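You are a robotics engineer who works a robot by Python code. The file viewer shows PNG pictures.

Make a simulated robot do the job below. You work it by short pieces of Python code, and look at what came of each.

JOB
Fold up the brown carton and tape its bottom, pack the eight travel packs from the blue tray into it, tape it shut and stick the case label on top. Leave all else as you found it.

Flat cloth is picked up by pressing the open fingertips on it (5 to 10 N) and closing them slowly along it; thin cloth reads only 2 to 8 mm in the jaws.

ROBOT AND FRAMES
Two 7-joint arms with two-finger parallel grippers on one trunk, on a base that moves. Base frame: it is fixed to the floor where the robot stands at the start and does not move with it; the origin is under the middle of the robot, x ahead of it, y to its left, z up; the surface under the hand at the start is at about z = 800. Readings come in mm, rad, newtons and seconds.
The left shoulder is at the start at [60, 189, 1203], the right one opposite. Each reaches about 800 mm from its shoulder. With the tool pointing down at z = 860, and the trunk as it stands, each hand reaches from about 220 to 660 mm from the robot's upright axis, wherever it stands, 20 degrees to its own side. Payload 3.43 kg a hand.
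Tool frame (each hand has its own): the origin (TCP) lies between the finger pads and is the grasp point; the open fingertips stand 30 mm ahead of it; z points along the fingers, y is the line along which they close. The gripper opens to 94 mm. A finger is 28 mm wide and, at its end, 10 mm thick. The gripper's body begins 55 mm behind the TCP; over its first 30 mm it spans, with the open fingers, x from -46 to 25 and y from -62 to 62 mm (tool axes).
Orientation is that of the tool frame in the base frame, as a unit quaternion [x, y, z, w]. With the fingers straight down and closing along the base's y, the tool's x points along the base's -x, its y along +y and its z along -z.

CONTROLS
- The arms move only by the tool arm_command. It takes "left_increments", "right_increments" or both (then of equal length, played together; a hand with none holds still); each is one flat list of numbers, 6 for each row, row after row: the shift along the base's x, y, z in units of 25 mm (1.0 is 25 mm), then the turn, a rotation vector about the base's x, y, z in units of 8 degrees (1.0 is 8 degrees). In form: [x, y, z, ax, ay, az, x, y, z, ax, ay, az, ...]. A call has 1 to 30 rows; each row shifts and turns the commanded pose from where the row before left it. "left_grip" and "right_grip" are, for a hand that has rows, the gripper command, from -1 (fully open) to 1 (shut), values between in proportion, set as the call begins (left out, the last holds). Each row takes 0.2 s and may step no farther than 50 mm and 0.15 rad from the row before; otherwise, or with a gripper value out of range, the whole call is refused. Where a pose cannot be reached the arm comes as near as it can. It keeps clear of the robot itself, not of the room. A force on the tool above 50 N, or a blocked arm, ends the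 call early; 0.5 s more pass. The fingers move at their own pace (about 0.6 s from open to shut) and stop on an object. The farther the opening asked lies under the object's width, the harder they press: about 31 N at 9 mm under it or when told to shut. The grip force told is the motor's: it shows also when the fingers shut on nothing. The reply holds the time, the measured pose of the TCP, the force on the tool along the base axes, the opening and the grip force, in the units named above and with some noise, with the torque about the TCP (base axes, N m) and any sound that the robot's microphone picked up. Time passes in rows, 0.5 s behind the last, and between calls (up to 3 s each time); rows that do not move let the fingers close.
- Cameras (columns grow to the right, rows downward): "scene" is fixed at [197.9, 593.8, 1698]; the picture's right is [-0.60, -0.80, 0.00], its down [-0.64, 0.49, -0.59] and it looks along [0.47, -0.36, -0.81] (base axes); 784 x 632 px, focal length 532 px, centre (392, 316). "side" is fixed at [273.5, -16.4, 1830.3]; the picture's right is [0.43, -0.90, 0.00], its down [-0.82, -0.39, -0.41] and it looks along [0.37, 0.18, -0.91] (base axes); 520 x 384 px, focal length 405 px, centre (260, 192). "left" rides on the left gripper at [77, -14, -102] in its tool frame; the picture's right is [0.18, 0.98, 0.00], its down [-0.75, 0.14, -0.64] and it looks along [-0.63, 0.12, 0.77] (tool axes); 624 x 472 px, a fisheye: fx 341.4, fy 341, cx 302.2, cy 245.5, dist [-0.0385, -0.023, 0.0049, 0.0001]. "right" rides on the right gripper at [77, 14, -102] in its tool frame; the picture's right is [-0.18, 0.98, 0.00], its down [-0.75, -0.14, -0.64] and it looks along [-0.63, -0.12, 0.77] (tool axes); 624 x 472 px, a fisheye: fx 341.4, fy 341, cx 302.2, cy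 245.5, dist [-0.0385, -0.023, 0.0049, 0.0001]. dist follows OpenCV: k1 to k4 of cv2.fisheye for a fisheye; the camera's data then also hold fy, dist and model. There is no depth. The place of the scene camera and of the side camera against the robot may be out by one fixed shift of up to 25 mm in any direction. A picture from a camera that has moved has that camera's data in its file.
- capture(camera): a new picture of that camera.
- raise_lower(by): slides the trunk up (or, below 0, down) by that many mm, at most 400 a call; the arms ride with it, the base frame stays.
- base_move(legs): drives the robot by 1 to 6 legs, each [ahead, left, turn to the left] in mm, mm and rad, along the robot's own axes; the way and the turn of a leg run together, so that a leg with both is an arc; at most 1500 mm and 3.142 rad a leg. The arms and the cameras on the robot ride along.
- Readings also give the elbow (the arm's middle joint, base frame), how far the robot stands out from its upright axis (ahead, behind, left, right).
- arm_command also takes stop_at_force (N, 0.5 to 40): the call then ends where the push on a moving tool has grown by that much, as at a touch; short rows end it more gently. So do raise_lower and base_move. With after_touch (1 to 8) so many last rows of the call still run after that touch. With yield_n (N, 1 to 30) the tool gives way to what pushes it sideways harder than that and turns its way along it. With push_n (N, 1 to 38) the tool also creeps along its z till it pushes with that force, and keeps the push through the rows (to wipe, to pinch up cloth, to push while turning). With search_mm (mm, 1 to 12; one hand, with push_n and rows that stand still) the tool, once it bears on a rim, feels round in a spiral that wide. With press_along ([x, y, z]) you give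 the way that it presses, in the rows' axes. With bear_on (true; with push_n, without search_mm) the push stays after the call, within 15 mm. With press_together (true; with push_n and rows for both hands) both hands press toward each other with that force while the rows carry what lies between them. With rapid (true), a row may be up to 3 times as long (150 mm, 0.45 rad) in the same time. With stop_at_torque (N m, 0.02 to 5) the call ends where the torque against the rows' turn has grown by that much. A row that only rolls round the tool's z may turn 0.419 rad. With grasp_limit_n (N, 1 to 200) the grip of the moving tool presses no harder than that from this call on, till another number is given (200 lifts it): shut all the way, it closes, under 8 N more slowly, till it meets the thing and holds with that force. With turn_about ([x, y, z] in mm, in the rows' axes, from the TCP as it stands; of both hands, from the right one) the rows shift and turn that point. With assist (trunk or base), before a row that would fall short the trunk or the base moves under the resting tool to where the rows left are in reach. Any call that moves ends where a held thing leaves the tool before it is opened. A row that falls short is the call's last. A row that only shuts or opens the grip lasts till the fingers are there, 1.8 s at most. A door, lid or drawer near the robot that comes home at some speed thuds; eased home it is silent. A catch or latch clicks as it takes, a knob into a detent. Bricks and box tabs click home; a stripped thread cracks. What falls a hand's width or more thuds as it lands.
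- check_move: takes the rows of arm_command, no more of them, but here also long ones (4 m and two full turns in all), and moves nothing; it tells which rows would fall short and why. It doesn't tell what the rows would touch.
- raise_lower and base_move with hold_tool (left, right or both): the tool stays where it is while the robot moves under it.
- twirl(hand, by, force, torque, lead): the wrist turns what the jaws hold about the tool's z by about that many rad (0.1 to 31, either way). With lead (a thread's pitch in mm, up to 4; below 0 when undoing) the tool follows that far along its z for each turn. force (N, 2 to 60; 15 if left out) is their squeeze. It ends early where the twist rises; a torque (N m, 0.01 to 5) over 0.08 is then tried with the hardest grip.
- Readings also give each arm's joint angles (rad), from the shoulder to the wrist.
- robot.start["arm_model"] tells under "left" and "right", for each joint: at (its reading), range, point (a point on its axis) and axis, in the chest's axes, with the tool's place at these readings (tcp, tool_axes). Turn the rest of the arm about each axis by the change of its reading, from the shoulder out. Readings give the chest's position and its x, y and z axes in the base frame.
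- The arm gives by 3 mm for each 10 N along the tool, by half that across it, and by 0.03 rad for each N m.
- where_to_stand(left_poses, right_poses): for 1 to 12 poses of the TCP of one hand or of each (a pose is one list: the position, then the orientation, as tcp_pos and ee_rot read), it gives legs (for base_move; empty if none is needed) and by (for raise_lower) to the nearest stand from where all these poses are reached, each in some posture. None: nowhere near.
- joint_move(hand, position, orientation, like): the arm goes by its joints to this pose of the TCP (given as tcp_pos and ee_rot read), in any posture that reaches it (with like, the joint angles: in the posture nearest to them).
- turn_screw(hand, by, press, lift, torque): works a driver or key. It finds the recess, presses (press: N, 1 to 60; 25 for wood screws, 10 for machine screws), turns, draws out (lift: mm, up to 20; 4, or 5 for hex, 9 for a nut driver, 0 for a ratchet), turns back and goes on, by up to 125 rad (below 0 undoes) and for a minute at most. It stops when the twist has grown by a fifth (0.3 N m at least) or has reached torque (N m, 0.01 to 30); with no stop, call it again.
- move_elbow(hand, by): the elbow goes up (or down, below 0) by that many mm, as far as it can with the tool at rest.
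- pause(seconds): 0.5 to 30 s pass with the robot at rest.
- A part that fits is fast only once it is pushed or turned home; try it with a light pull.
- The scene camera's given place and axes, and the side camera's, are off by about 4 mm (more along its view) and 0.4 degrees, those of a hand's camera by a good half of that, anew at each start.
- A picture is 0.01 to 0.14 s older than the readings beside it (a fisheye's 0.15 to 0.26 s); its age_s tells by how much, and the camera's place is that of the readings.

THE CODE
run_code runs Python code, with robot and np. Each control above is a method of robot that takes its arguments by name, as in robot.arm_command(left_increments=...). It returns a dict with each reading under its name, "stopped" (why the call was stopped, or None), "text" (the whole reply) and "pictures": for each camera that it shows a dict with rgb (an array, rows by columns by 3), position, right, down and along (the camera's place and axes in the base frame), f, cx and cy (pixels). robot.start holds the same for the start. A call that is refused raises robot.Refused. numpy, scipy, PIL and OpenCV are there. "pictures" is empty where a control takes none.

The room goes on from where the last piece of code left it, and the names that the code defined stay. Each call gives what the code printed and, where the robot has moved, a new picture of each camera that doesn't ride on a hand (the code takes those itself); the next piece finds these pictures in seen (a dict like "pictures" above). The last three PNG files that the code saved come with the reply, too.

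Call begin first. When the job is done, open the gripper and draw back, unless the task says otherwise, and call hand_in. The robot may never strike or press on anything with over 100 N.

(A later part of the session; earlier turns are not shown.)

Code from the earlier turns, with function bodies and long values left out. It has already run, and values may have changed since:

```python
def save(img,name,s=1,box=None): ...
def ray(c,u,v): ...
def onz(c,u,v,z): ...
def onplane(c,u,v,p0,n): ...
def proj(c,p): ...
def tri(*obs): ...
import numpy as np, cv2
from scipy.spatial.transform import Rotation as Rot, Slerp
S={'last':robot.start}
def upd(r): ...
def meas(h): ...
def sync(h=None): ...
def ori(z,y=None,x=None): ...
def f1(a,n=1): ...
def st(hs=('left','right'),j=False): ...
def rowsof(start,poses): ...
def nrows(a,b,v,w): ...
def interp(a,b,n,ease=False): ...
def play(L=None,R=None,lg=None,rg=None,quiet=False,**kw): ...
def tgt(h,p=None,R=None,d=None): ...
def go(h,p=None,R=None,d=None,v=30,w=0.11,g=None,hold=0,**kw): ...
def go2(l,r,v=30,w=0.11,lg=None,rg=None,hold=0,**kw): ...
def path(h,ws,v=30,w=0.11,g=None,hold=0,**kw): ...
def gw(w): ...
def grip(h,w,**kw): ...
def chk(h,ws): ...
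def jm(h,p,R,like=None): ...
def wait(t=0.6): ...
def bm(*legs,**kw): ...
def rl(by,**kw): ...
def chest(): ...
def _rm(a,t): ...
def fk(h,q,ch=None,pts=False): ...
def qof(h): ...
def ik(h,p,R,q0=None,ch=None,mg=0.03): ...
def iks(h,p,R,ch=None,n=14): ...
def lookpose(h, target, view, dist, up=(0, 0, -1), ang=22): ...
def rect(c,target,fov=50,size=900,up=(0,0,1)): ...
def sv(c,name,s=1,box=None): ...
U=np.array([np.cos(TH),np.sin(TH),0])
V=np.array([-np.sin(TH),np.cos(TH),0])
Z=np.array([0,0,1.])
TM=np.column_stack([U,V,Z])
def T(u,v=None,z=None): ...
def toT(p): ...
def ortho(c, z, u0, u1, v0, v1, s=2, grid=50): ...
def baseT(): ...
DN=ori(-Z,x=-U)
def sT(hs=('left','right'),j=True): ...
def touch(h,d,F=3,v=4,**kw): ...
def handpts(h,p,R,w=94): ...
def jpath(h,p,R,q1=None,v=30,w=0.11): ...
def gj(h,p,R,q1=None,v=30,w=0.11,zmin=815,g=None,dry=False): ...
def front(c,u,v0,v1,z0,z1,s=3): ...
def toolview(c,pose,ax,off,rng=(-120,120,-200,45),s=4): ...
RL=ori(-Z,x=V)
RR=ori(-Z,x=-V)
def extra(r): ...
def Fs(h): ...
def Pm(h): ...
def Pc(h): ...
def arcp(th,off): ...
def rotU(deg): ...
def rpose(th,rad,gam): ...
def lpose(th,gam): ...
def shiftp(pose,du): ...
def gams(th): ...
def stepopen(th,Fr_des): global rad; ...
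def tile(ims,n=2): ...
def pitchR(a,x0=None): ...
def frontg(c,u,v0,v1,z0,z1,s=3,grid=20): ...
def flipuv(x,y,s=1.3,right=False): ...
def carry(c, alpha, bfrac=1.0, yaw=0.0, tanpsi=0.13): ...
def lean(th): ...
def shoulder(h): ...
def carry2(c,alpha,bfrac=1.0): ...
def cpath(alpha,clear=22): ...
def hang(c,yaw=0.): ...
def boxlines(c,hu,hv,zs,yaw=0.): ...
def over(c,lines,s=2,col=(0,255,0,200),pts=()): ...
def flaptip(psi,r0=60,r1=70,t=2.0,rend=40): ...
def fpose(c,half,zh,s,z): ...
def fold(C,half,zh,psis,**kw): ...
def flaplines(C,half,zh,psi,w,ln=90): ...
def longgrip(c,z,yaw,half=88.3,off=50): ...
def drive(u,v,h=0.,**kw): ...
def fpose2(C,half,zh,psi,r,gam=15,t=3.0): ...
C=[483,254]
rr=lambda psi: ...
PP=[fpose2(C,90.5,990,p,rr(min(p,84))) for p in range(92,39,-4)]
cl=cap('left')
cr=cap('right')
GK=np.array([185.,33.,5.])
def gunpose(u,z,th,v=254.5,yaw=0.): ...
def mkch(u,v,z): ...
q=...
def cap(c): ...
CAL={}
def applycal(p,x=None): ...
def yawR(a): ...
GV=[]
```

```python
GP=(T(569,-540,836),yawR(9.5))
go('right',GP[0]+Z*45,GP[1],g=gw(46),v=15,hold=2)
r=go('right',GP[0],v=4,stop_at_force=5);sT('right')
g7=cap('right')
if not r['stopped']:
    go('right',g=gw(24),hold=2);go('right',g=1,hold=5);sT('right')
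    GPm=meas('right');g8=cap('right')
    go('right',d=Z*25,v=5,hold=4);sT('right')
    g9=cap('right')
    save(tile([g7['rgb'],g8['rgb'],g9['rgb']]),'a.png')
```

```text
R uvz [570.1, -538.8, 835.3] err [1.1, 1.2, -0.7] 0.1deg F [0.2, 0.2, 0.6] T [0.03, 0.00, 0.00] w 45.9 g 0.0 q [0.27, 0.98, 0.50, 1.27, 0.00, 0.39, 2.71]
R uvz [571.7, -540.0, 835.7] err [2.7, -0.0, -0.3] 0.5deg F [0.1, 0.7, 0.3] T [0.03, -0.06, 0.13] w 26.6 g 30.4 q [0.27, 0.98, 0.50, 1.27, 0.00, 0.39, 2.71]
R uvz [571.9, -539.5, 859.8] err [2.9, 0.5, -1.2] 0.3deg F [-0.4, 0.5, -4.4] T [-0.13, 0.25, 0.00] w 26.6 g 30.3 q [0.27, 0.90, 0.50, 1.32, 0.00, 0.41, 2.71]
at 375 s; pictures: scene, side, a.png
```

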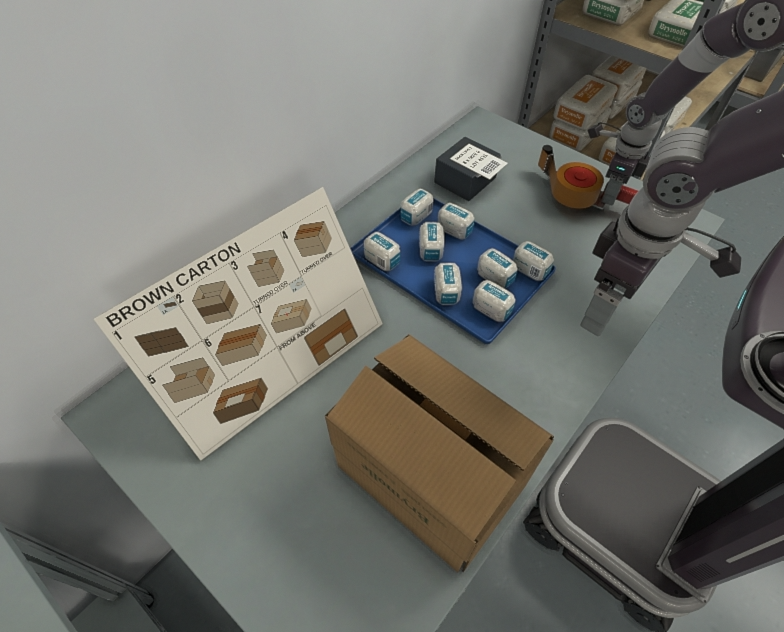

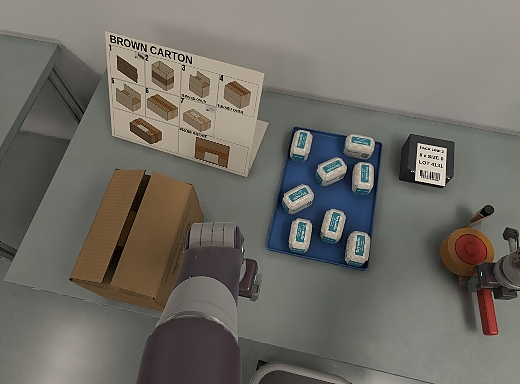

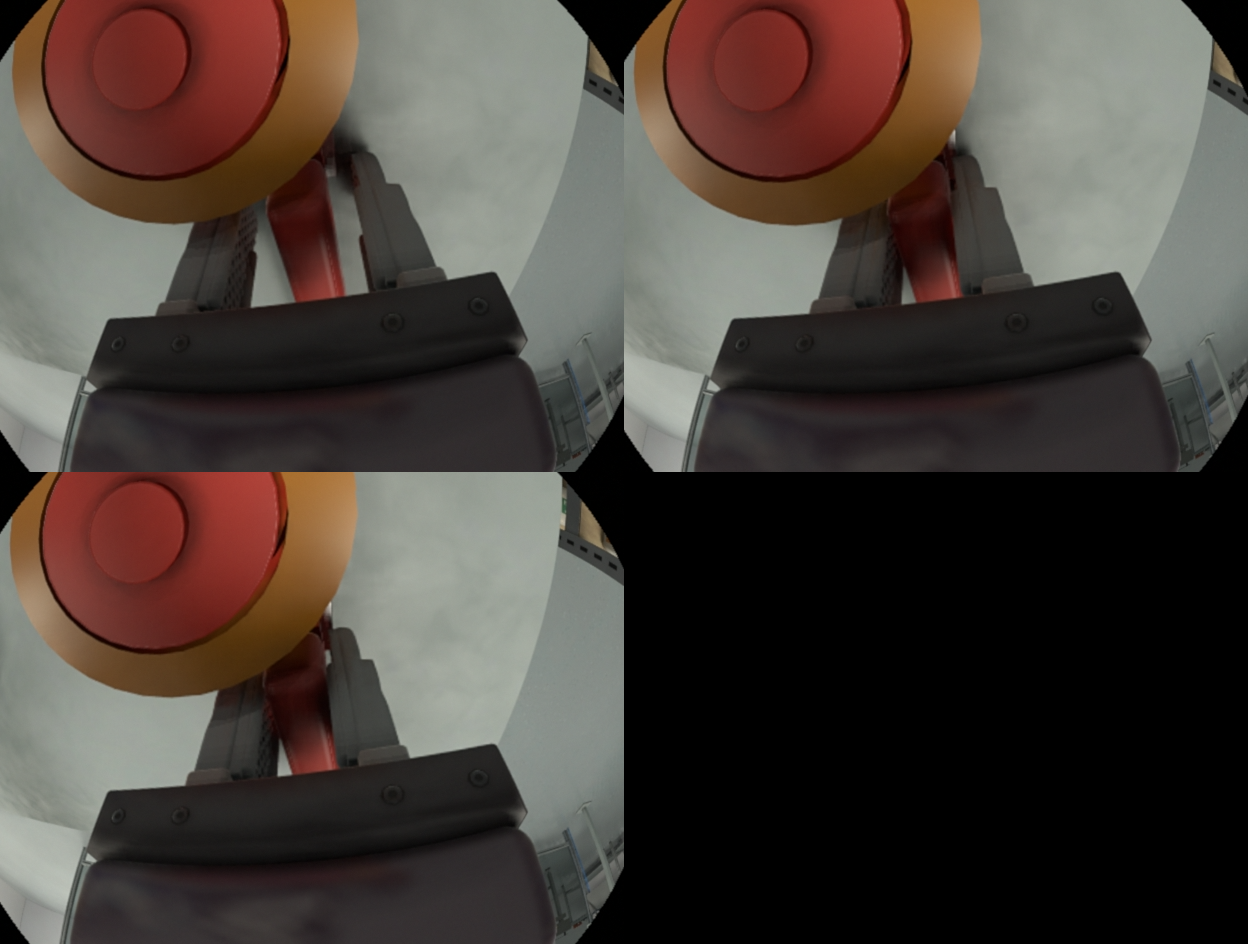

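```python
def hub(c):
    im=c['rgb'].astype(int);r,g,b=im[...,0],im[...,1],im[...,2]
    m=((r>1.9*g)&(r>1.9*b)&(r>50)).astype(np.uint8);m[:,290:]=0;m[186:]=0
    n,lab,stt,cen=cv2.connectedComponentsWithStats(m);i=1+np.argmax(stt[1:,4])
    cs,_=cv2.findContours((lab==i).astype(np.uint8),cv2.RETR_EXTERNAL,cv2.CHAIN_APPROX_NONE);pts=max(cs,key=len)[:,0];pts=pts[(pts[:,1]>3)&(pts[:,0]<285)]
    return cv2.fitEllipse(pts.astype(np.float32))[:2]
print(hub(g8),hub(g9))
go('right',d=Z*200,v=25)
go('right',T(490,-430,1080),yawR(100),v=20,w=0.09);sT('right')
Rp=Rot.from_rotvec(-V*np.radians(80))*yawR(100);print(toT(Rp.apply([0,0,1])),toT(Rp.apply([1,0,0])))
go('right',T(520,-430,1150),Rp,v=20,w=0.08);sT('right')
go('right',T(520,-430,1200),ori(U,x=-Z),v=20,w=0.08);sT('right')
print(hub(cap('right')))
```

```text
((163.0211944580078, 54.90216827392578), (237.85096740722656, 253.23104858398438)) ((162.94107055664062, 54.823524475097656), (236.70689392089844, 253.0926055908203))
R uvz [491.4, -428.3, 1078.1] err [1.4, 1.7, -1.9] 0.2deg F [-0.6, 0.0, -3.5] T [-0.25, -0.10, 0.01] w 26.6 g 31.0 q [0.01, 0.13, 0.47, 1.89, 0.00, 0.65, 1.40]
[ 1.  -0.  -0.2] [-0.   1.  -0.2]
R uvz [522.0, -429.1, 1149.7] err [2.0, 0.9, -0.3] 0.3deg F [-0.1, 0.8, -4.3] T [-0.28, -0.00, 0.02] w 26.6 g 30.9 q [0.02, -0.14, 0.96, 2.29, -0.02, -1.37, 1.39]
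R uvz [521.9, -427.1, 1198.9] err [1.9, 2.9, -1.1] 0.2deg F [0.1, -0.1, -4.3] T [0.07, 0.03, 0.00] w 26.6 g 30.2 q [0.01, -0.17, 0.93, 2.33, -0.01, -1.52, 0.00]
((160.71705627441406, 54.78705978393555), (227.79229736328125, 250.24461364746094))
at 389 s; pictures: scene, side
```

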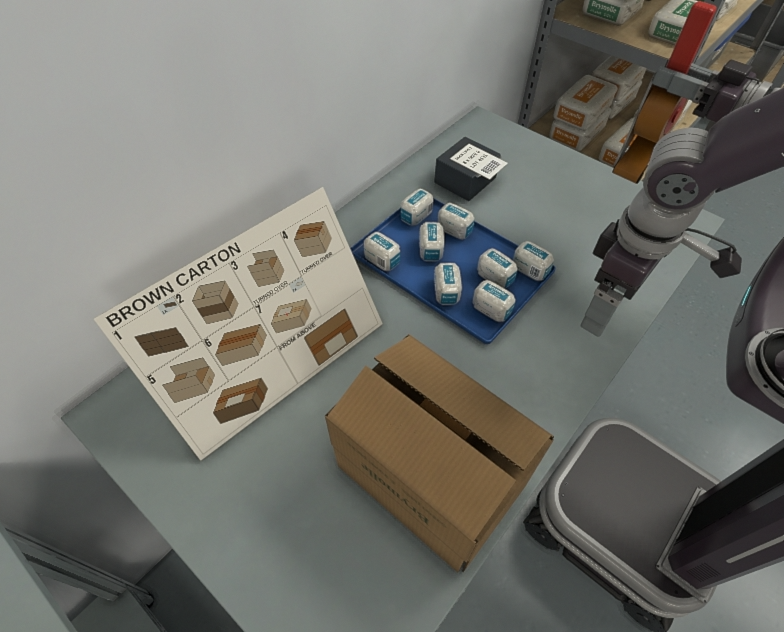

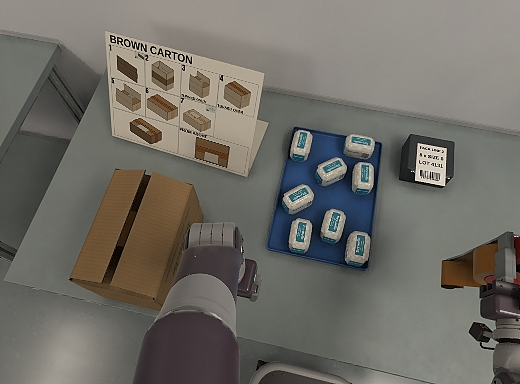

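```python
go('right',T(540,-270,1200),ori(V,x=-Z),v=15,w=0.08);sT('right')
Rl=rotU(-38)*RL
print(ik('left',T(500,-70,1040),Rl))
go('left',T(470,-30,1080),RL);go('left',T(500,-70,1040),Rl);wait(0.6);sT()
k1=cap('left');pr=meas('right')
def gunlines(pose,K=None):
    K=GK if K is None else K;p,R=pose;L=[];a=np.linspace(0,2*np.pi,17)
    def W(h_,n_,l): return p+R.apply(K+[-h_,-n_,l])
    for l in(-24,24):
        for i in range(16):
            L.append((W(12*np.cos(a[i]),12*np.sin(a[i]),l),W(12*np.cos(a[i+1]),12*np.sin(a[i+1]),l)))
            L.append((W(104+53*np.cos(a[i]),58+53*np.sin(a[i]),l),W(104+53*np.cos(a[i+1]),58+53*np.sin(a[i+1]),l)))
    L.append((W(11.2,25.4,-24),W(11.2,25.4,24)));L.append((W(-12,0,-24),W(-12,0,24)))
    return L
GK=np.array([183,29.1,7.5])
save(over(k1,gunlines(pr)),'a.png')
```

```text
R uvz [541.1, -271.0, 1198.6] err [1.1, -1.0, -1.4] 0.2deg F [0.5, 0.3, -4.1] T [-0.03, 0.11, 0.02] w 26.6 g 30.2 q [0.13, 0.44, 0.61, 1.58, -1.68, -1.63, 0.51]
(array([ 0.3,  0.2,  0.8,  1.5,  0.8,  0.9, -2.5]), np.float64(0.0015521692208906525))
L uvz [500.5, -69.1, 1040.5] err [0.5, 0.9, 0.5] 0.2deg F [0.6, -0.1, 0.3] T [0.01, 0.01, 0.00] w 80.2 g 0.0 q [0.30, 0.29, 0.72, 1.64, 0.84, 0.91, -2.55]
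R uvz [541.5, -269.6, 1199.3] err [1.5, 0.4, -0.7] 0.2deg F [0.9, 0.5, -4.3] T [0.01, 0.07, 0.01] w 26.6 g 30.5 q [0.13, 0.42, 0.61, 1.59, -1.68, -1.64, 0.52]
at 400 s; pictures: scene, side, a.png
```

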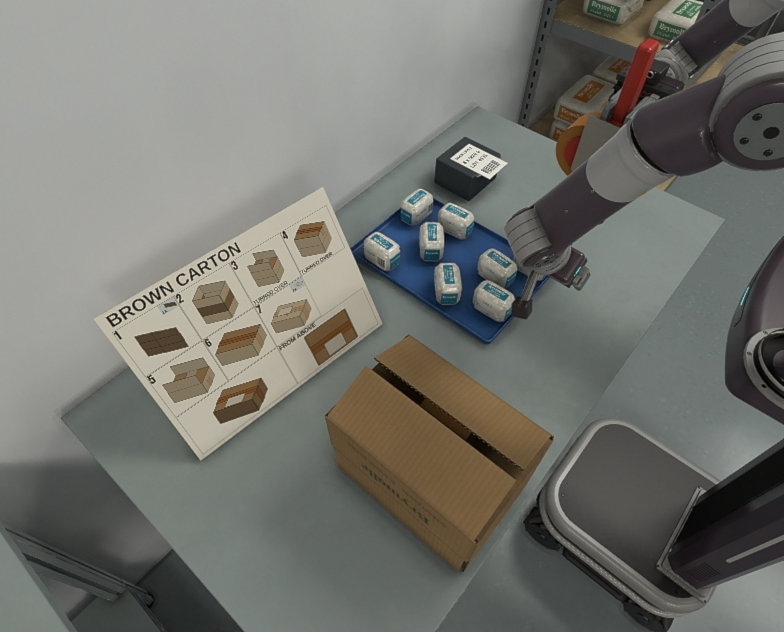

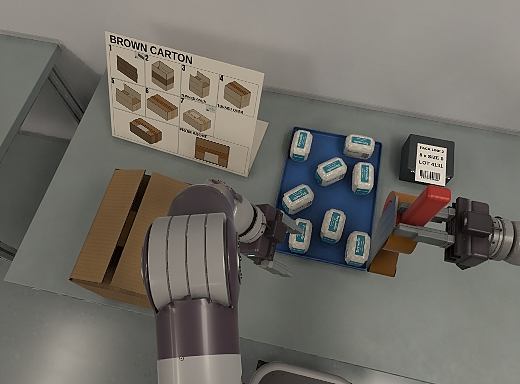

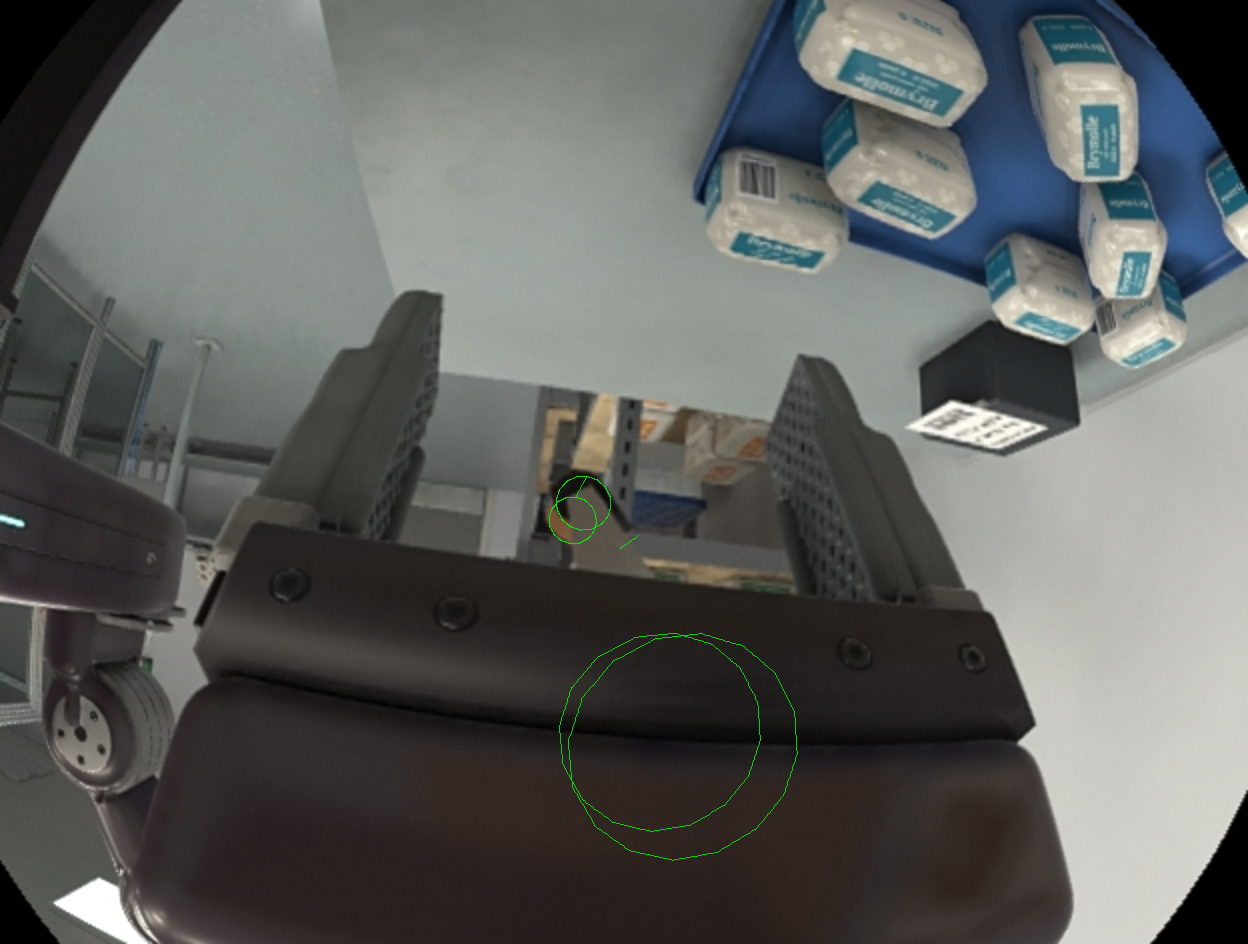

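```python
go('right',T(530,-230,1130),v=15);wait(0.6)
k1=cap('left');pr1=meas('right')
go('right',T(520,-230,1130),ori(T(1,0.25,0),x=-Z),v=15,w=0.08);wait(0.6);sT('right')
k2=cap('left');pr2=meas('right')
def zoom(c,pose,fov=36,size=700):
    t=pose[0]+pose[1].apply(GK+[-25,-8,0]);return over(rect(c,t,fov=fov,size=size),gunlines(pose),s=1,col=(0,255,0,110))
save(np.hstack([zoom(k1,pr1),zoom(k2,pr2)]),'a.png')
```

```text
R uvz [521.2, -229.5, 1129.0] err [1.2, 0.5, -1.0] 0.5deg F [-0.2, -0.1, -4.4] T [0.08, 0.03, 0.00] w 26.6 g 30.7 q [-0.74, 0.19, 0.95, 2.01, 0.51, -1.58, 0.01]
at 407 s; pictures: scene, side, a.png
```

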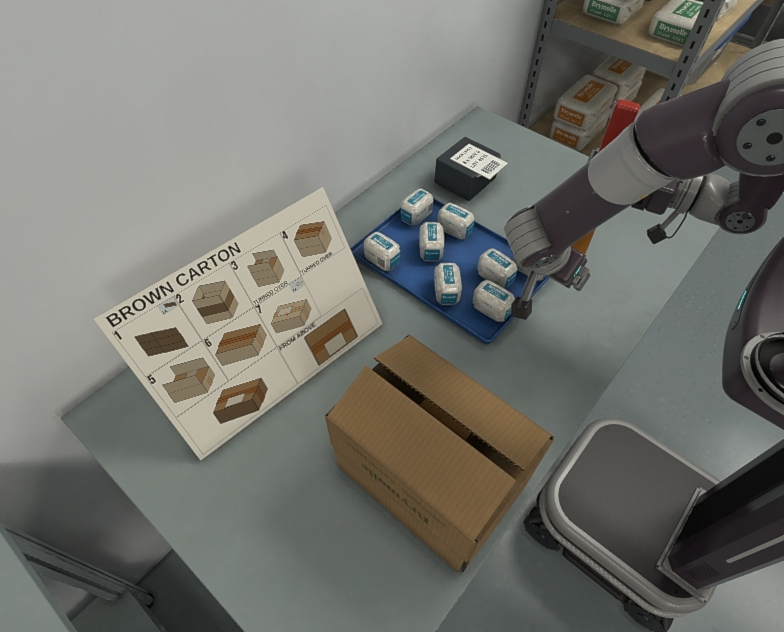

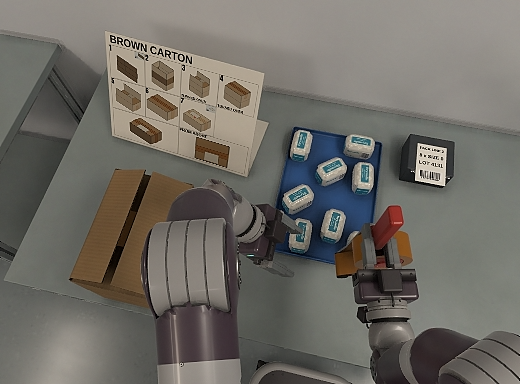

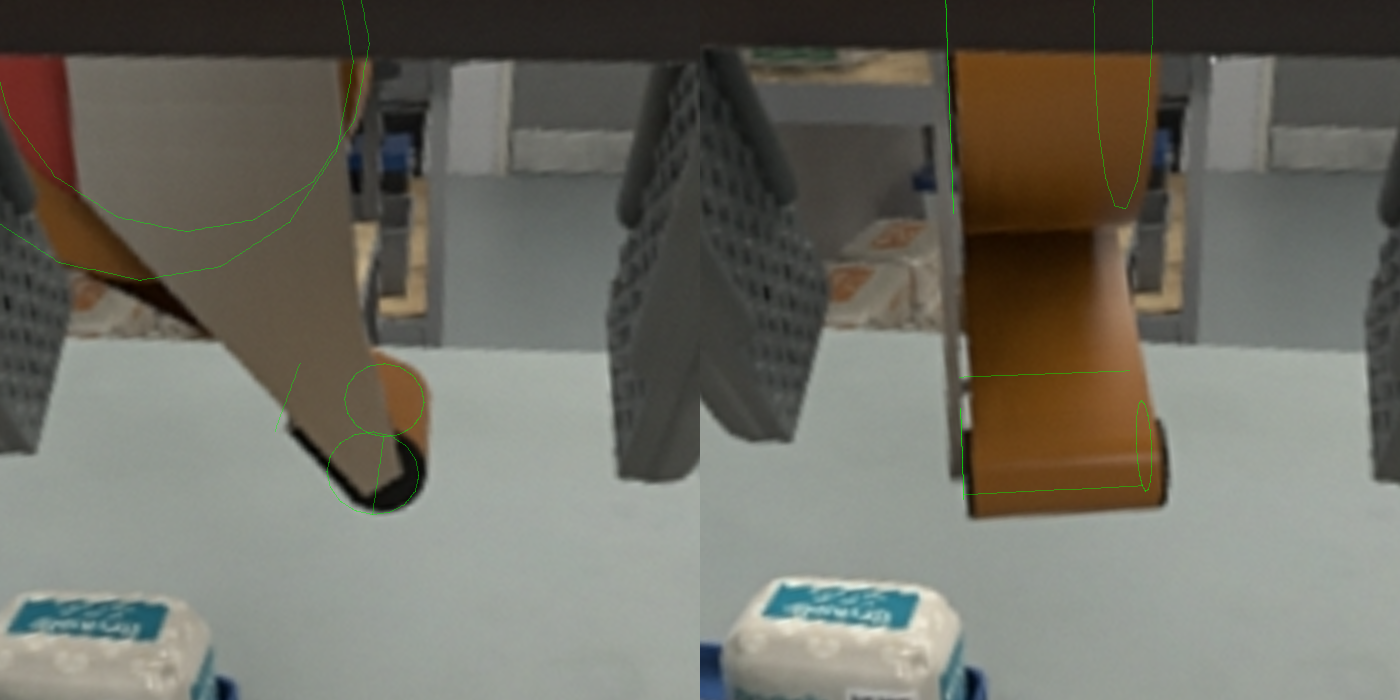

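```python
GK=np.array([184,29.,7.])
go('left',T(440,20,1130),RL);go('left',T(400,0,1130),DN,g=gw(60))
go('right',T(560,-350,1310),ori(V,x=-Z),v=15,w=0.08);sT()
drive(30,-240);drive(30,255);drive(125,255);sT()
go('left',T(450,254.5,1115),DN,v=20);wait(0.5);sT()
cl=cap('left');save(np.hstack([ortho(cl,1043,340,640,160,350,2.5,20),ortho(cl,991,340,640,140,370,2.5,20)]),'a.png')
```

```text
L uvz [399.4, -1.2, 1130.3] err [-0.6, -1.2, 0.3] 0.3deg F [0.1, 0.2, -1.2] T [0.01, 0.01, -0.01] w 60.0 g 0.1 q [0.20, -0.24, 0.53, 2.12, 0.00, 0.73, -0.20]
R uvz [562.0, -349.2, 1309.1] err [2.0, 0.8, -0.9] 0.5deg F [0.3, -0.1, -4.9] T [-0.04, 0.11, 0.05] w 26.6 g 30.6 q [0.31, 0.35, 0.42, 1.49, -1.77, -1.80, 0.85]
baseT [30.999, -234.241, 0.005]
baseT [25.598, 255.153, -0.004]
baseT [126.898, 254.736, 0.004]
L uvz [428.4, 496.3, 1130.9] err [0.0, 0.0, 0.0] 0.0deg F [-0.1, 0.6, 0.0] T [0.03, 0.03, 0.00] w 60.0 g 0.1 q [0.20, -0.24, 0.53, 2.13, 0.00, 0.73, -0.21]
R uvz [590.4, 145.7, 1308.9] err [0.0, 0.0, 0.0] 0.0deg F [0.9, -0.3, -3.6] T [-0.04, 0.09, 0.00] w 26.6 g 30.7 q [0.31, 0.35, 0.42, 1.49, -1.77, -1.80, 0.85]
L uvz [450.6, 252.9, 1116.6] err [0.6, -1.6, 1.6] 0.1deg F [0.3, 0.1, -1.2] T [0.00, 0.01, -0.01] w 60.0 g 0.0 q [-0.63, 0.08, 0.43, 1.91, 0.00, 0.72, 0.63]
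R uvz [590.7, 145.1, 1308.7] err [0.3, -0.6, -0.2] 0.1deg F [0.4, 0.5, -3.8] T [-0.02, 0.10, -0.01] w 26.6 g 30.7 q [0.31, 0.32, 0.50, 1.44, -1.77, -1.80, 0.86]
at 429 s; pictures: scene, side, a.png
```

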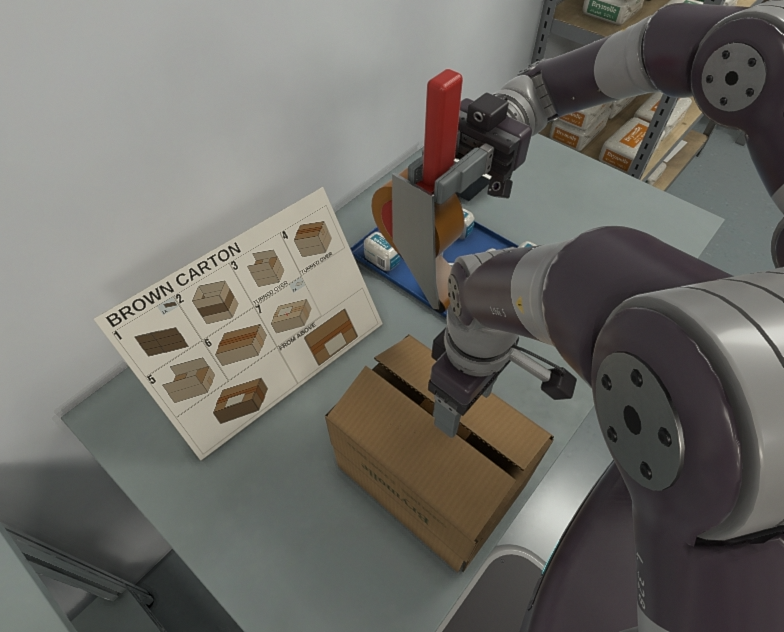

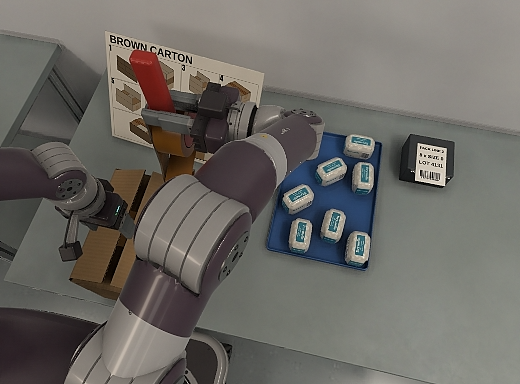

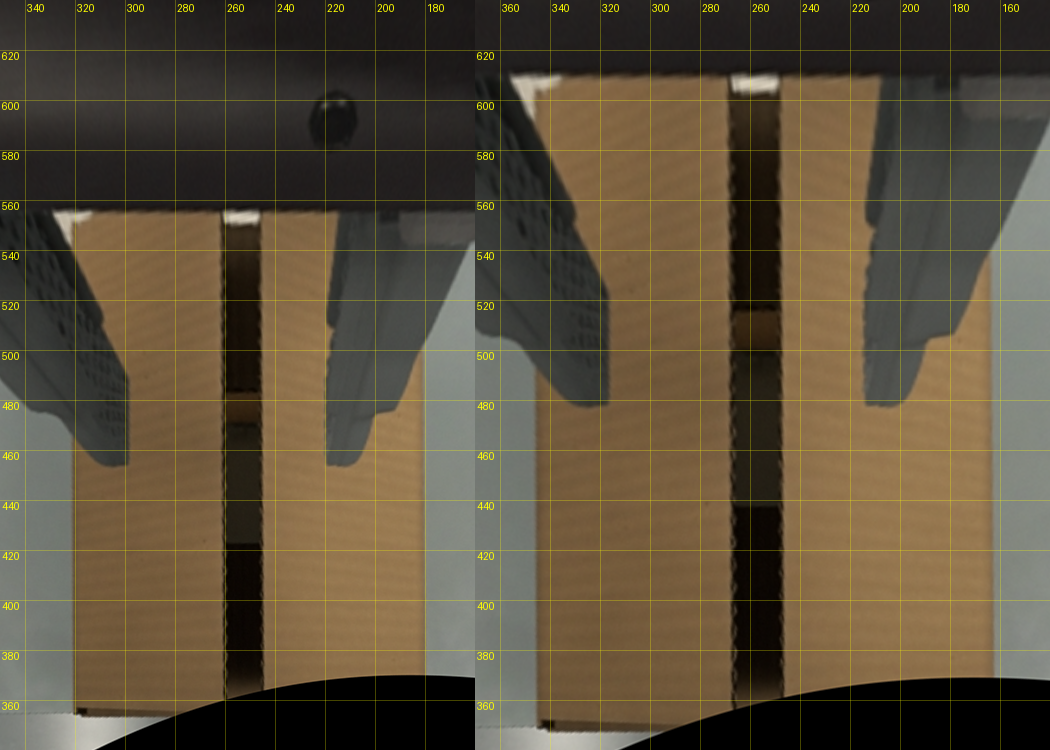

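```python
go('left',T(440,254.5,1062),DN,v=15)
for z in [1050,1040,1030,1025,1022,1020,1018.5,1017,1016]:
    go('left',T(440,254.5,z),v=4,hold=3);print(z,f1(Pm('left')),f1(Fs('left')))
    if Fs('left')[2]>17: break
cl=cap('left');save(ortho(cl,992,340,540,140,370,3,20),'a.png')
```

```text
1050 [440.7, 253.5, 1050.3] [0.1, 0.9, 2.3]
1040 [440.0, 253.9, 1041.8] [1.9, 0.2, 3.4]
1030 [441.0, 253.7, 1033.7] [-0.7, -0.3, 6.4]
1025 [440.2, 254.2, 1027.3] [0.3, -0.2, 7.2]
1022 [440.1, 252.8, 1025.2] [-0.9, -1.1, 7.6]
1020 [441.5, 253.2, 1024.1] [-0.3, -0.6, 8.4]
1018.5 [441.5, 253.2, 1023.9] [-1.2, -1.1, 13.2]
1017 [441.5, 253.2, 1023.8] [-1.2, -1.0, 16.1]
1016 [441.5, 253.2, 1023.8] [-1.2, 0.8, 18.4]
at 439 s; pictures: scene, side, a.png
```

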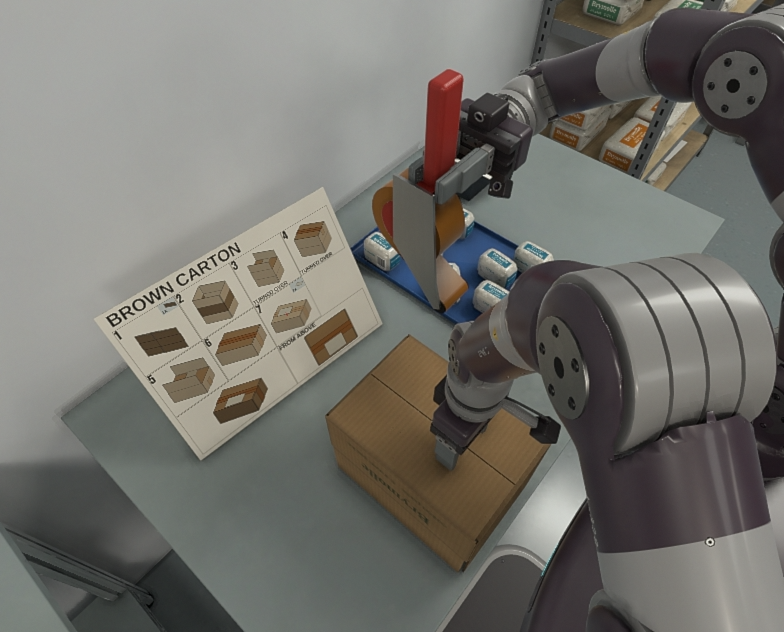

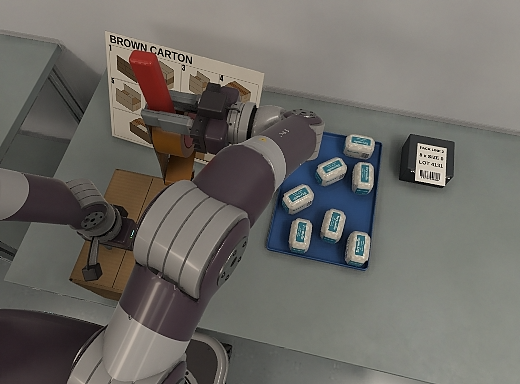

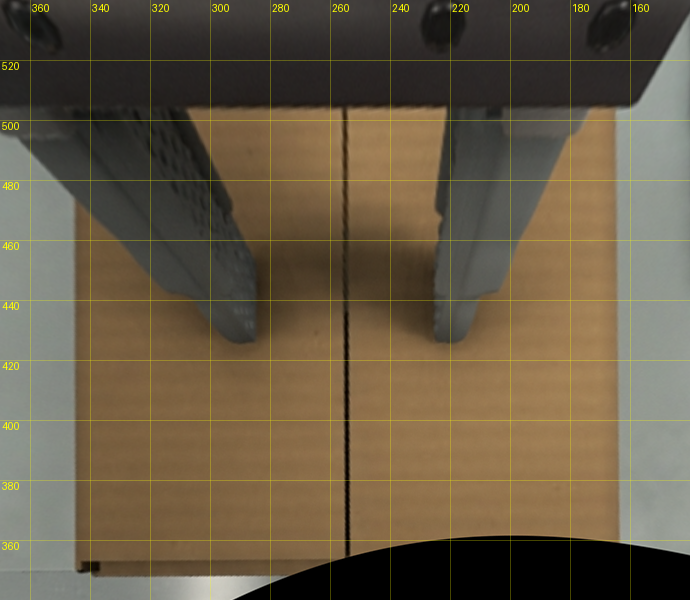

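```python
SV=255.0
W=[gunpose(600,1075,-10,SV),gunpose(636,1040,-22,SV),gunpose(636,940,-26,SV),gunpose(620,940,-26,SV)]
r=chk('right',W)
if 'every row' in r['text']:
    path('right',W[:3],v=12,w=0.06,hold=4);sT()
    F0=Fs('right');print(hub(cap('right')))
```

```text
every row is in reach
L uvz [441.6, 253.3, 1023.8] err [1.6, -1.2, 7.8] 0.2deg F [-2.2, -2.2, 18.4] T [0.09, 0.09, 0.00] w 59.3 g 0.0 q [-0.65, 0.21, 0.57, 1.91, -0.00, 0.45, 0.65]
R uvz [741.3, 249.3, 1093.0] err [-1.4, 1.3, 0.3] 0.2deg F [-0.3, 0.1, -4.0] T [-0.05, -0.04, -0.01] w 26.6 g 30.1 q [0.04, 1.34, 0.19, 0.67, -1.59, -1.61, 1.40]
((164.1442413330078, 54.103538513183594), (225.5926971435547, 248.08119201660156))
at 447 s; pictures: scene, side
```

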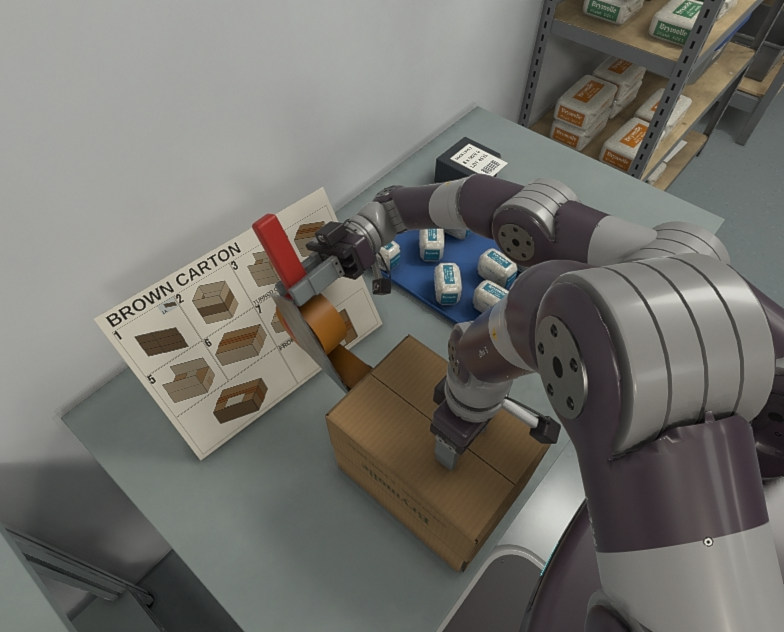

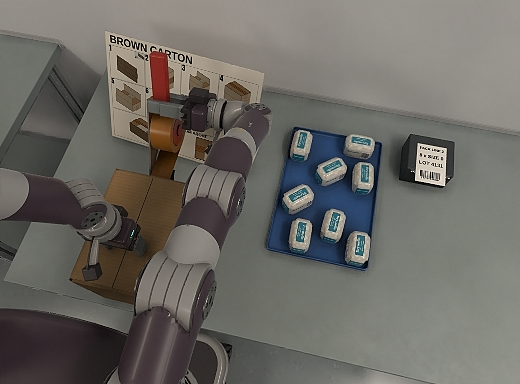

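```python
GW=np.array([0,0,-4.3])
def Fg(): return Fs('right')-GW
def rolpos(): p,R=meas('right');return toT(p+R.apply(GK))
def gstep(u,z,th,v=None,hold=4,sp=5,pr=True):
    global GC
    GC=(u,z,th);r=go('right',*gunpose(u,z,th,SV if v is None else v),v=sp,w=0.05,hold=hold)
    if pr: print('cmd',f1(GC),'roller',f1(rolpos()),'F',f1(Fg()),'T',f1(toT(S['last']['right_torque']),2),'w',S['last']['right_width'],'| L',f1(Fs('left')))
    return r
for u in np.arange(630,610,-1.5):
    gstep(u,943,-26)
    if Fg()[0]>3.8: break
print(hub(cap('right')))
```

```text
cmd [630.0, 943.0, -26.0] roller [628.8, 256.3, 942.9] F [0.1, -0.7, -0.2] T [-0.03, -0.04, 0.04] w 26.6 | L [-1.9, -0.2, 18.7]
cmd [628.5, 943.0, -26.0] roller [629.3, 257.2, 942.5] F [0.5, -0.3, 0.5] T [-0.03, -0.18, -0.02] w 26.6 | L [-2.3, -0.7, 19.2]
cmd [627.0, 943.0, -26.0] roller [629.8, 257.3, 941.8] F [2.5, -0.7, 1.8] T [0.00, -0.37, -0.01] w 26.6 | L [-3.1, -0.9, 18.5]
  >> heard: rip
cmd [625.5, 943.0, -26.0] roller [629.2, 257.5, 941.8] F [4.3, -0.6, 0.2] T [-0.05, -0.58, -0.02] w 26.6 | L [-2.1, -0.6, 18.6]
((162.917724609375, 54.7860107421875), (225.27618408203125, 247.33218383789062))
at 451 s; pictures: scene, side
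```

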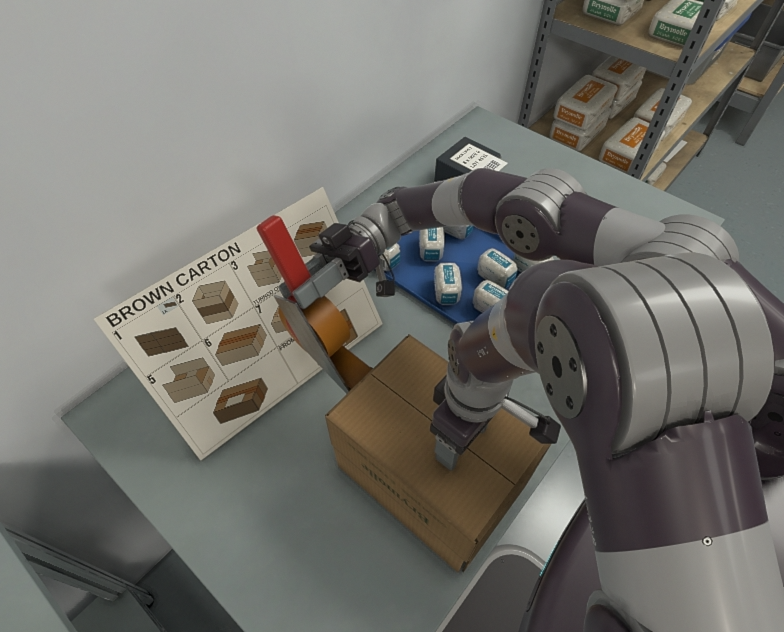

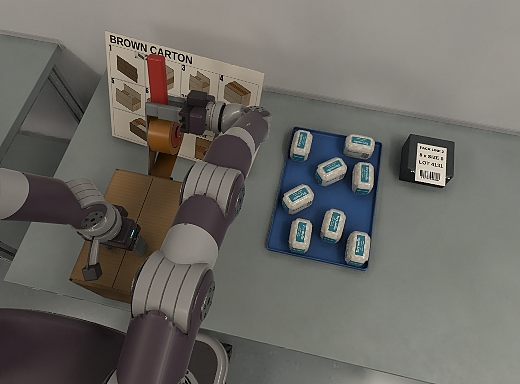

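```python
uc=625.3;SV=254.0
for z in [946,950,955,960,965,970]:
    gstep(uc,z,-26)
    F=Fg();uc+=np.clip((F[0]-4.3)*0.5,-1.5,1.5)
    if abs(toT(S['last']['right_torque'])[1])>1.5: break
print(hub(cap('right')))
```

```text
cmd [625.3, 946.0, -26.0] roller [629.8, 255.8, 943.1] F [4.4, 0.5, 0.5] T [0.03, -0.63, -0.02] w 26.6 | L [-3.3, -0.4, 18.2]
cmd [625.4, 950.0, -26.0] roller [628.0, 255.6, 949.2] F [3.1, 0.6, 0.5] T [-0.07, -0.66, 0.01] w 26.6 | L [-4.3, -0.9, 19.3]
  >> heard: rip
cmd [624.7, 955.0, -26.0] roller [627.0, 255.7, 951.4] F [4.5, -0.6, 0.5] T [-0.02, -0.71, 0.01] w 26.6 | L [-2.8, -0.4, 18.3]
cmd [624.8, 960.0, -26.0] roller [628.7, 255.4, 958.1] F [2.8, 0.3, 0.0] T [-0.02, -0.57, -0.02] w 26.6 | L [-2.3, -0.3, 19.0]
cmd [624.1, 965.0, -26.0] roller [627.8, 256.2, 962.4] F [4.7, 0.0, -0.4] T [-0.03, -0.73, 0.00] w 26.6 | L [-2.1, -0.5, 18.7]
cmd [624.3, 970.0, -26.0] roller [629.0, 256.1, 967.5] F [4.0, 0.1, 0.1] T [-0.05, -0.65, -0.01] w 26.6 | L [-2.6, -0.3, 18.1]
((161.8961181640625, 55.97098159790039), (224.32485961914062, 246.0109100341797))
at 459 s; pictures: scene, side
```

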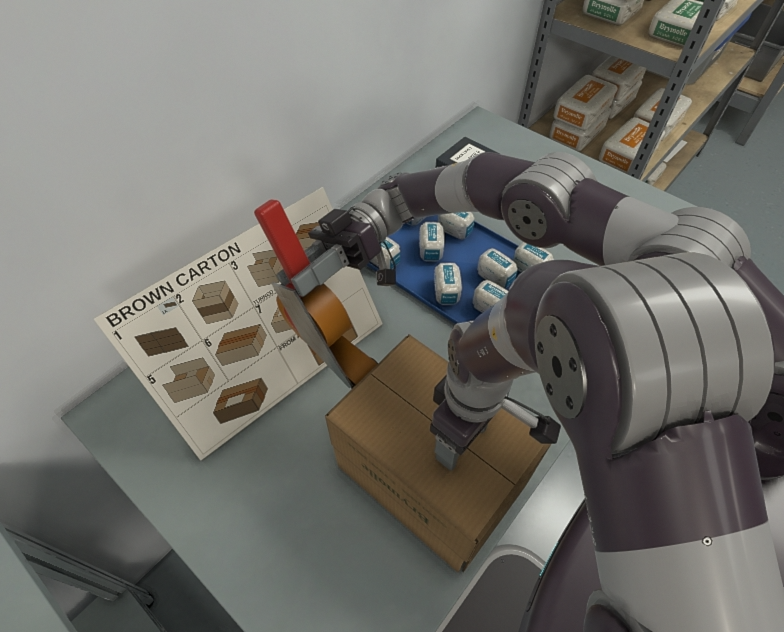

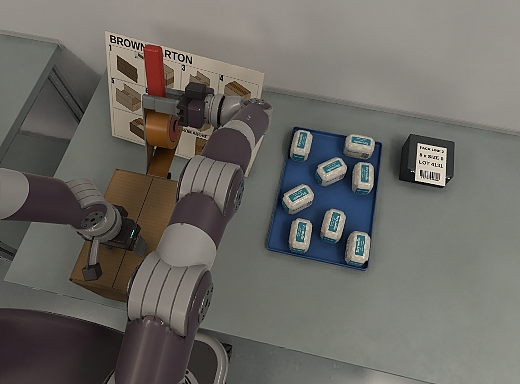

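```python
for z in [975,980,985,989]:
    gstep(uc,z,-26)
    F=Fg();uc+=np.clip((F[0]-4.5)*0.4,-1.0,1.5)
Cc=np.array([610,989.]);rc=uc-Cc[0];print(rc)
for al,th in [(15,-25),(30,-24),(45,-22),(60,-20),(75,-18),(90,-16)]:
    a=np.radians(al);n_=np.array([np.cos(a),np.sin(a)]);P_=Cc+rc*n_
    gstep(P_[0],P_[1],th)
    F=Fg();Fn=F[0]*n_[0]+F[2]*n_[1];rc+=np.clip((Fn-np.interp(al,[0,90],[4.5,8]))*0.35,-1.5,1.5)
    if abs(toT(S['last']['right_torque'])[1])>1.6: break
print(hub(cap('right')))
```

```text
>> heard: rip
cmd [624.2, 975.0, -26.0] roller [627.9, 256.0, 970.7] F [3.9, -0.5, -0.4] T [-0.02, -0.75, -0.03] w 26.6 | L [-3.0, -0.8, 18.7]
cmd [623.9, 980.0, -26.0] roller [628.5, 256.1, 977.7] F [4.9, 0.5, -0.3] T [-0.02, -0.72, 0.01] w 26.6 | L [-3.3, -1.5, 18.8]
cmd [624.1, 985.0, -26.0] roller [627.6, 255.5, 982.7] F [5.3, -1.1, -1.0] T [0.01, -0.76, -0.02] w 26.6 | L [-2.9, 0.2, 18.9]
cmd [624.4, 989.0, -26.0] roller [627.8, 255.5, 986.4] F [4.2, -0.1, 0.8] T [-0.03, -0.61, -0.01] w 26.6 | L [-2.4, -0.3, 18.6]
14.251651967526868
  >> heard: rip
cmd [623.8, 992.7, -25.0] roller [625.9, 255.7, 992.3] F [4.0, -0.0, 2.2] T [-0.06, -0.51, 0.03] w 26.6 | L [-2.2, -1.9, 18.4]
cmd [622.1, 996.0, -24.0] roller [622.4, 255.8, 997.7] F [0.5, -0.8, 2.1] T [-0.03, -0.03, -0.01] w 26.6 | L [-1.1, 0.0, 17.6]
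cmd [618.9, 997.9, -22.0] roller [619.5, 255.0, 999.6] F [1.6, -0.1, 1.0] T [-0.08, -0.16, 0.00] w 26.6 | L [-1.8, -0.7, 18.7]
cmd [615.5, 998.6, -20.0] roller [618.5, 256.5, 999.6] F [4.9, 0.7, 5.6] T [0.02, -0.47, -0.02] w 26.6 | L [-2.9, -0.7, 18.7]
cmd [612.9, 999.8, -18.0] roller [609.2, 255.7, 1003.9] F [0.7, 0.7, 4.5] T [0.04, 0.37, 0.01] w 26.6 | L [-0.7, -1.2, 17.2]
cmd [610.0, 999.2, -16.0] roller [606.5, 257.0, 1001.9] F [0.4, -0.5, 6.5] T [0.08, 0.45, 0.00] w 26.6 | L [-1.0, -0.5, 17.7]
((164.05641174316406, 54.78864288330078), (225.31771850585938, 246.34112548828125))
at 472 s; pictures: scene, side
```

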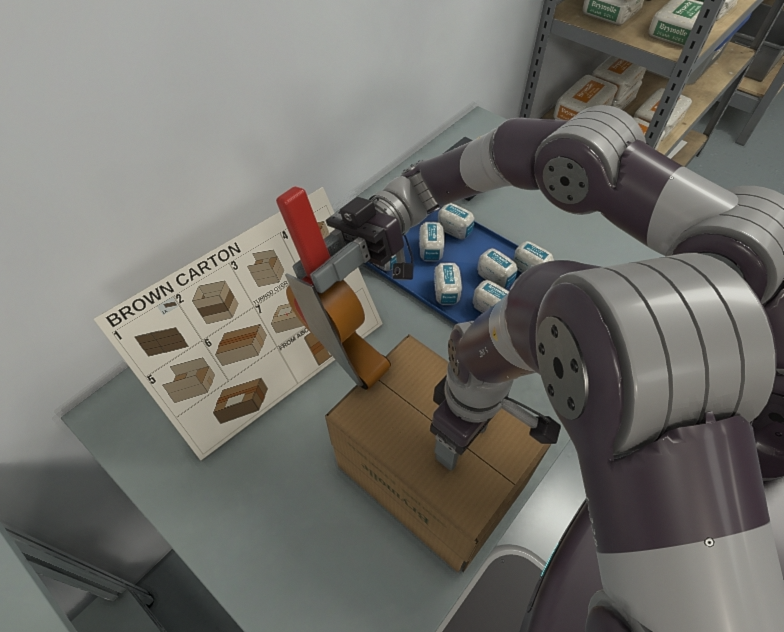

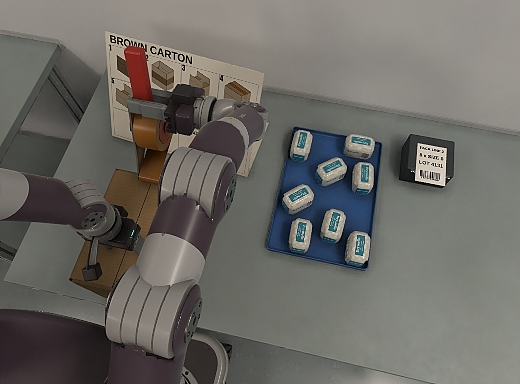

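```python
zc=998.3;SV=253.5
for u in [604,596,586,576,566,556,546,536]:
    gstep(u,zc,-14)
    F=Fg();zc+=np.clip((F[2]-10)*0.2,-1.2,1.2)
    if abs(toT(S['last']['right_torque'])[1])>1.6: break
print(hub(cap('right')))
a=cap('scene');b=cap('side');save(np.hstack([cv2.resize(a['rgb'][300:480,290:470],(720,720),interpolation=cv2.INTER_CUBIC),cv2.resize(b['rgb'][120:240,90:210],(720,720),interpolation=cv2.INTER_CUBIC)]),'a.png')
```

```text
cmd [604.0, 998.3, -14.0] roller [599.6, 256.9, 1002.2] F [2.0, 0.7, 10.3] T [0.11, 0.61, -0.07] w 26.6 | L [-0.8, -0.1, 18.2]
  >> heard: rip
cmd [596.0, 998.4, -14.0] roller [590.1, 255.3, 1002.2] F [0.9, 0.3, 9.8] T [0.02, 0.57, -0.04] w 26.6 | L [-0.9, 0.1, 18.5]
cmd [586.0, 998.3, -14.0] roller [580.9, 256.2, 1001.9] F [0.4, -0.4, 9.3] T [0.03, 0.56, -0.02] w 26.6 | L [-1.5, -0.9, 18.2]
  >> heard: rip
cmd [576.0, 998.2, -14.0] roller [570.5, 255.2, 1002.2] F [1.0, 0.8, 9.3] T [0.01, 0.61, -0.02] w 26.6 | L [-1.5, -0.5, 17.0]
cmd [566.0, 998.0, -14.0] roller [560.9, 256.0, 1002.5] F [1.8, 0.6, 10.4] T [0.06, 0.58, -0.06] w 26.6 | L [-1.3, -0.2, 18.0]
cmd [556.0, 998.1, -14.0] roller [552.7, 255.6, 1001.6] F [0.3, -0.9, 9.4] T [0.03, 0.61, -0.02] w 26.6 | L [-0.8, -1.0, 18.3]
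  >> heard: rip
cmd [546.0, 998.0, -14.0] roller [539.6, 256.1, 1001.9] F [1.7, -0.6, 9.8] T [-0.01, 0.61, 0.01] w 26.6 | L [-1.3, -0.0, 17.3]
cmd [536.0, 998.0, -14.0] roller [530.0, 256.6, 1003.1] F [0.5, -0.3, 10.8] T [0.05, 0.61, -0.04] w 26.6 | L [-0.1, -0.6, 17.6]
((165.06654357910156, 53.42417526245117), (226.18853759765625, 247.60194396972656))
at 484 s; pictures: scene, side, a.png
```

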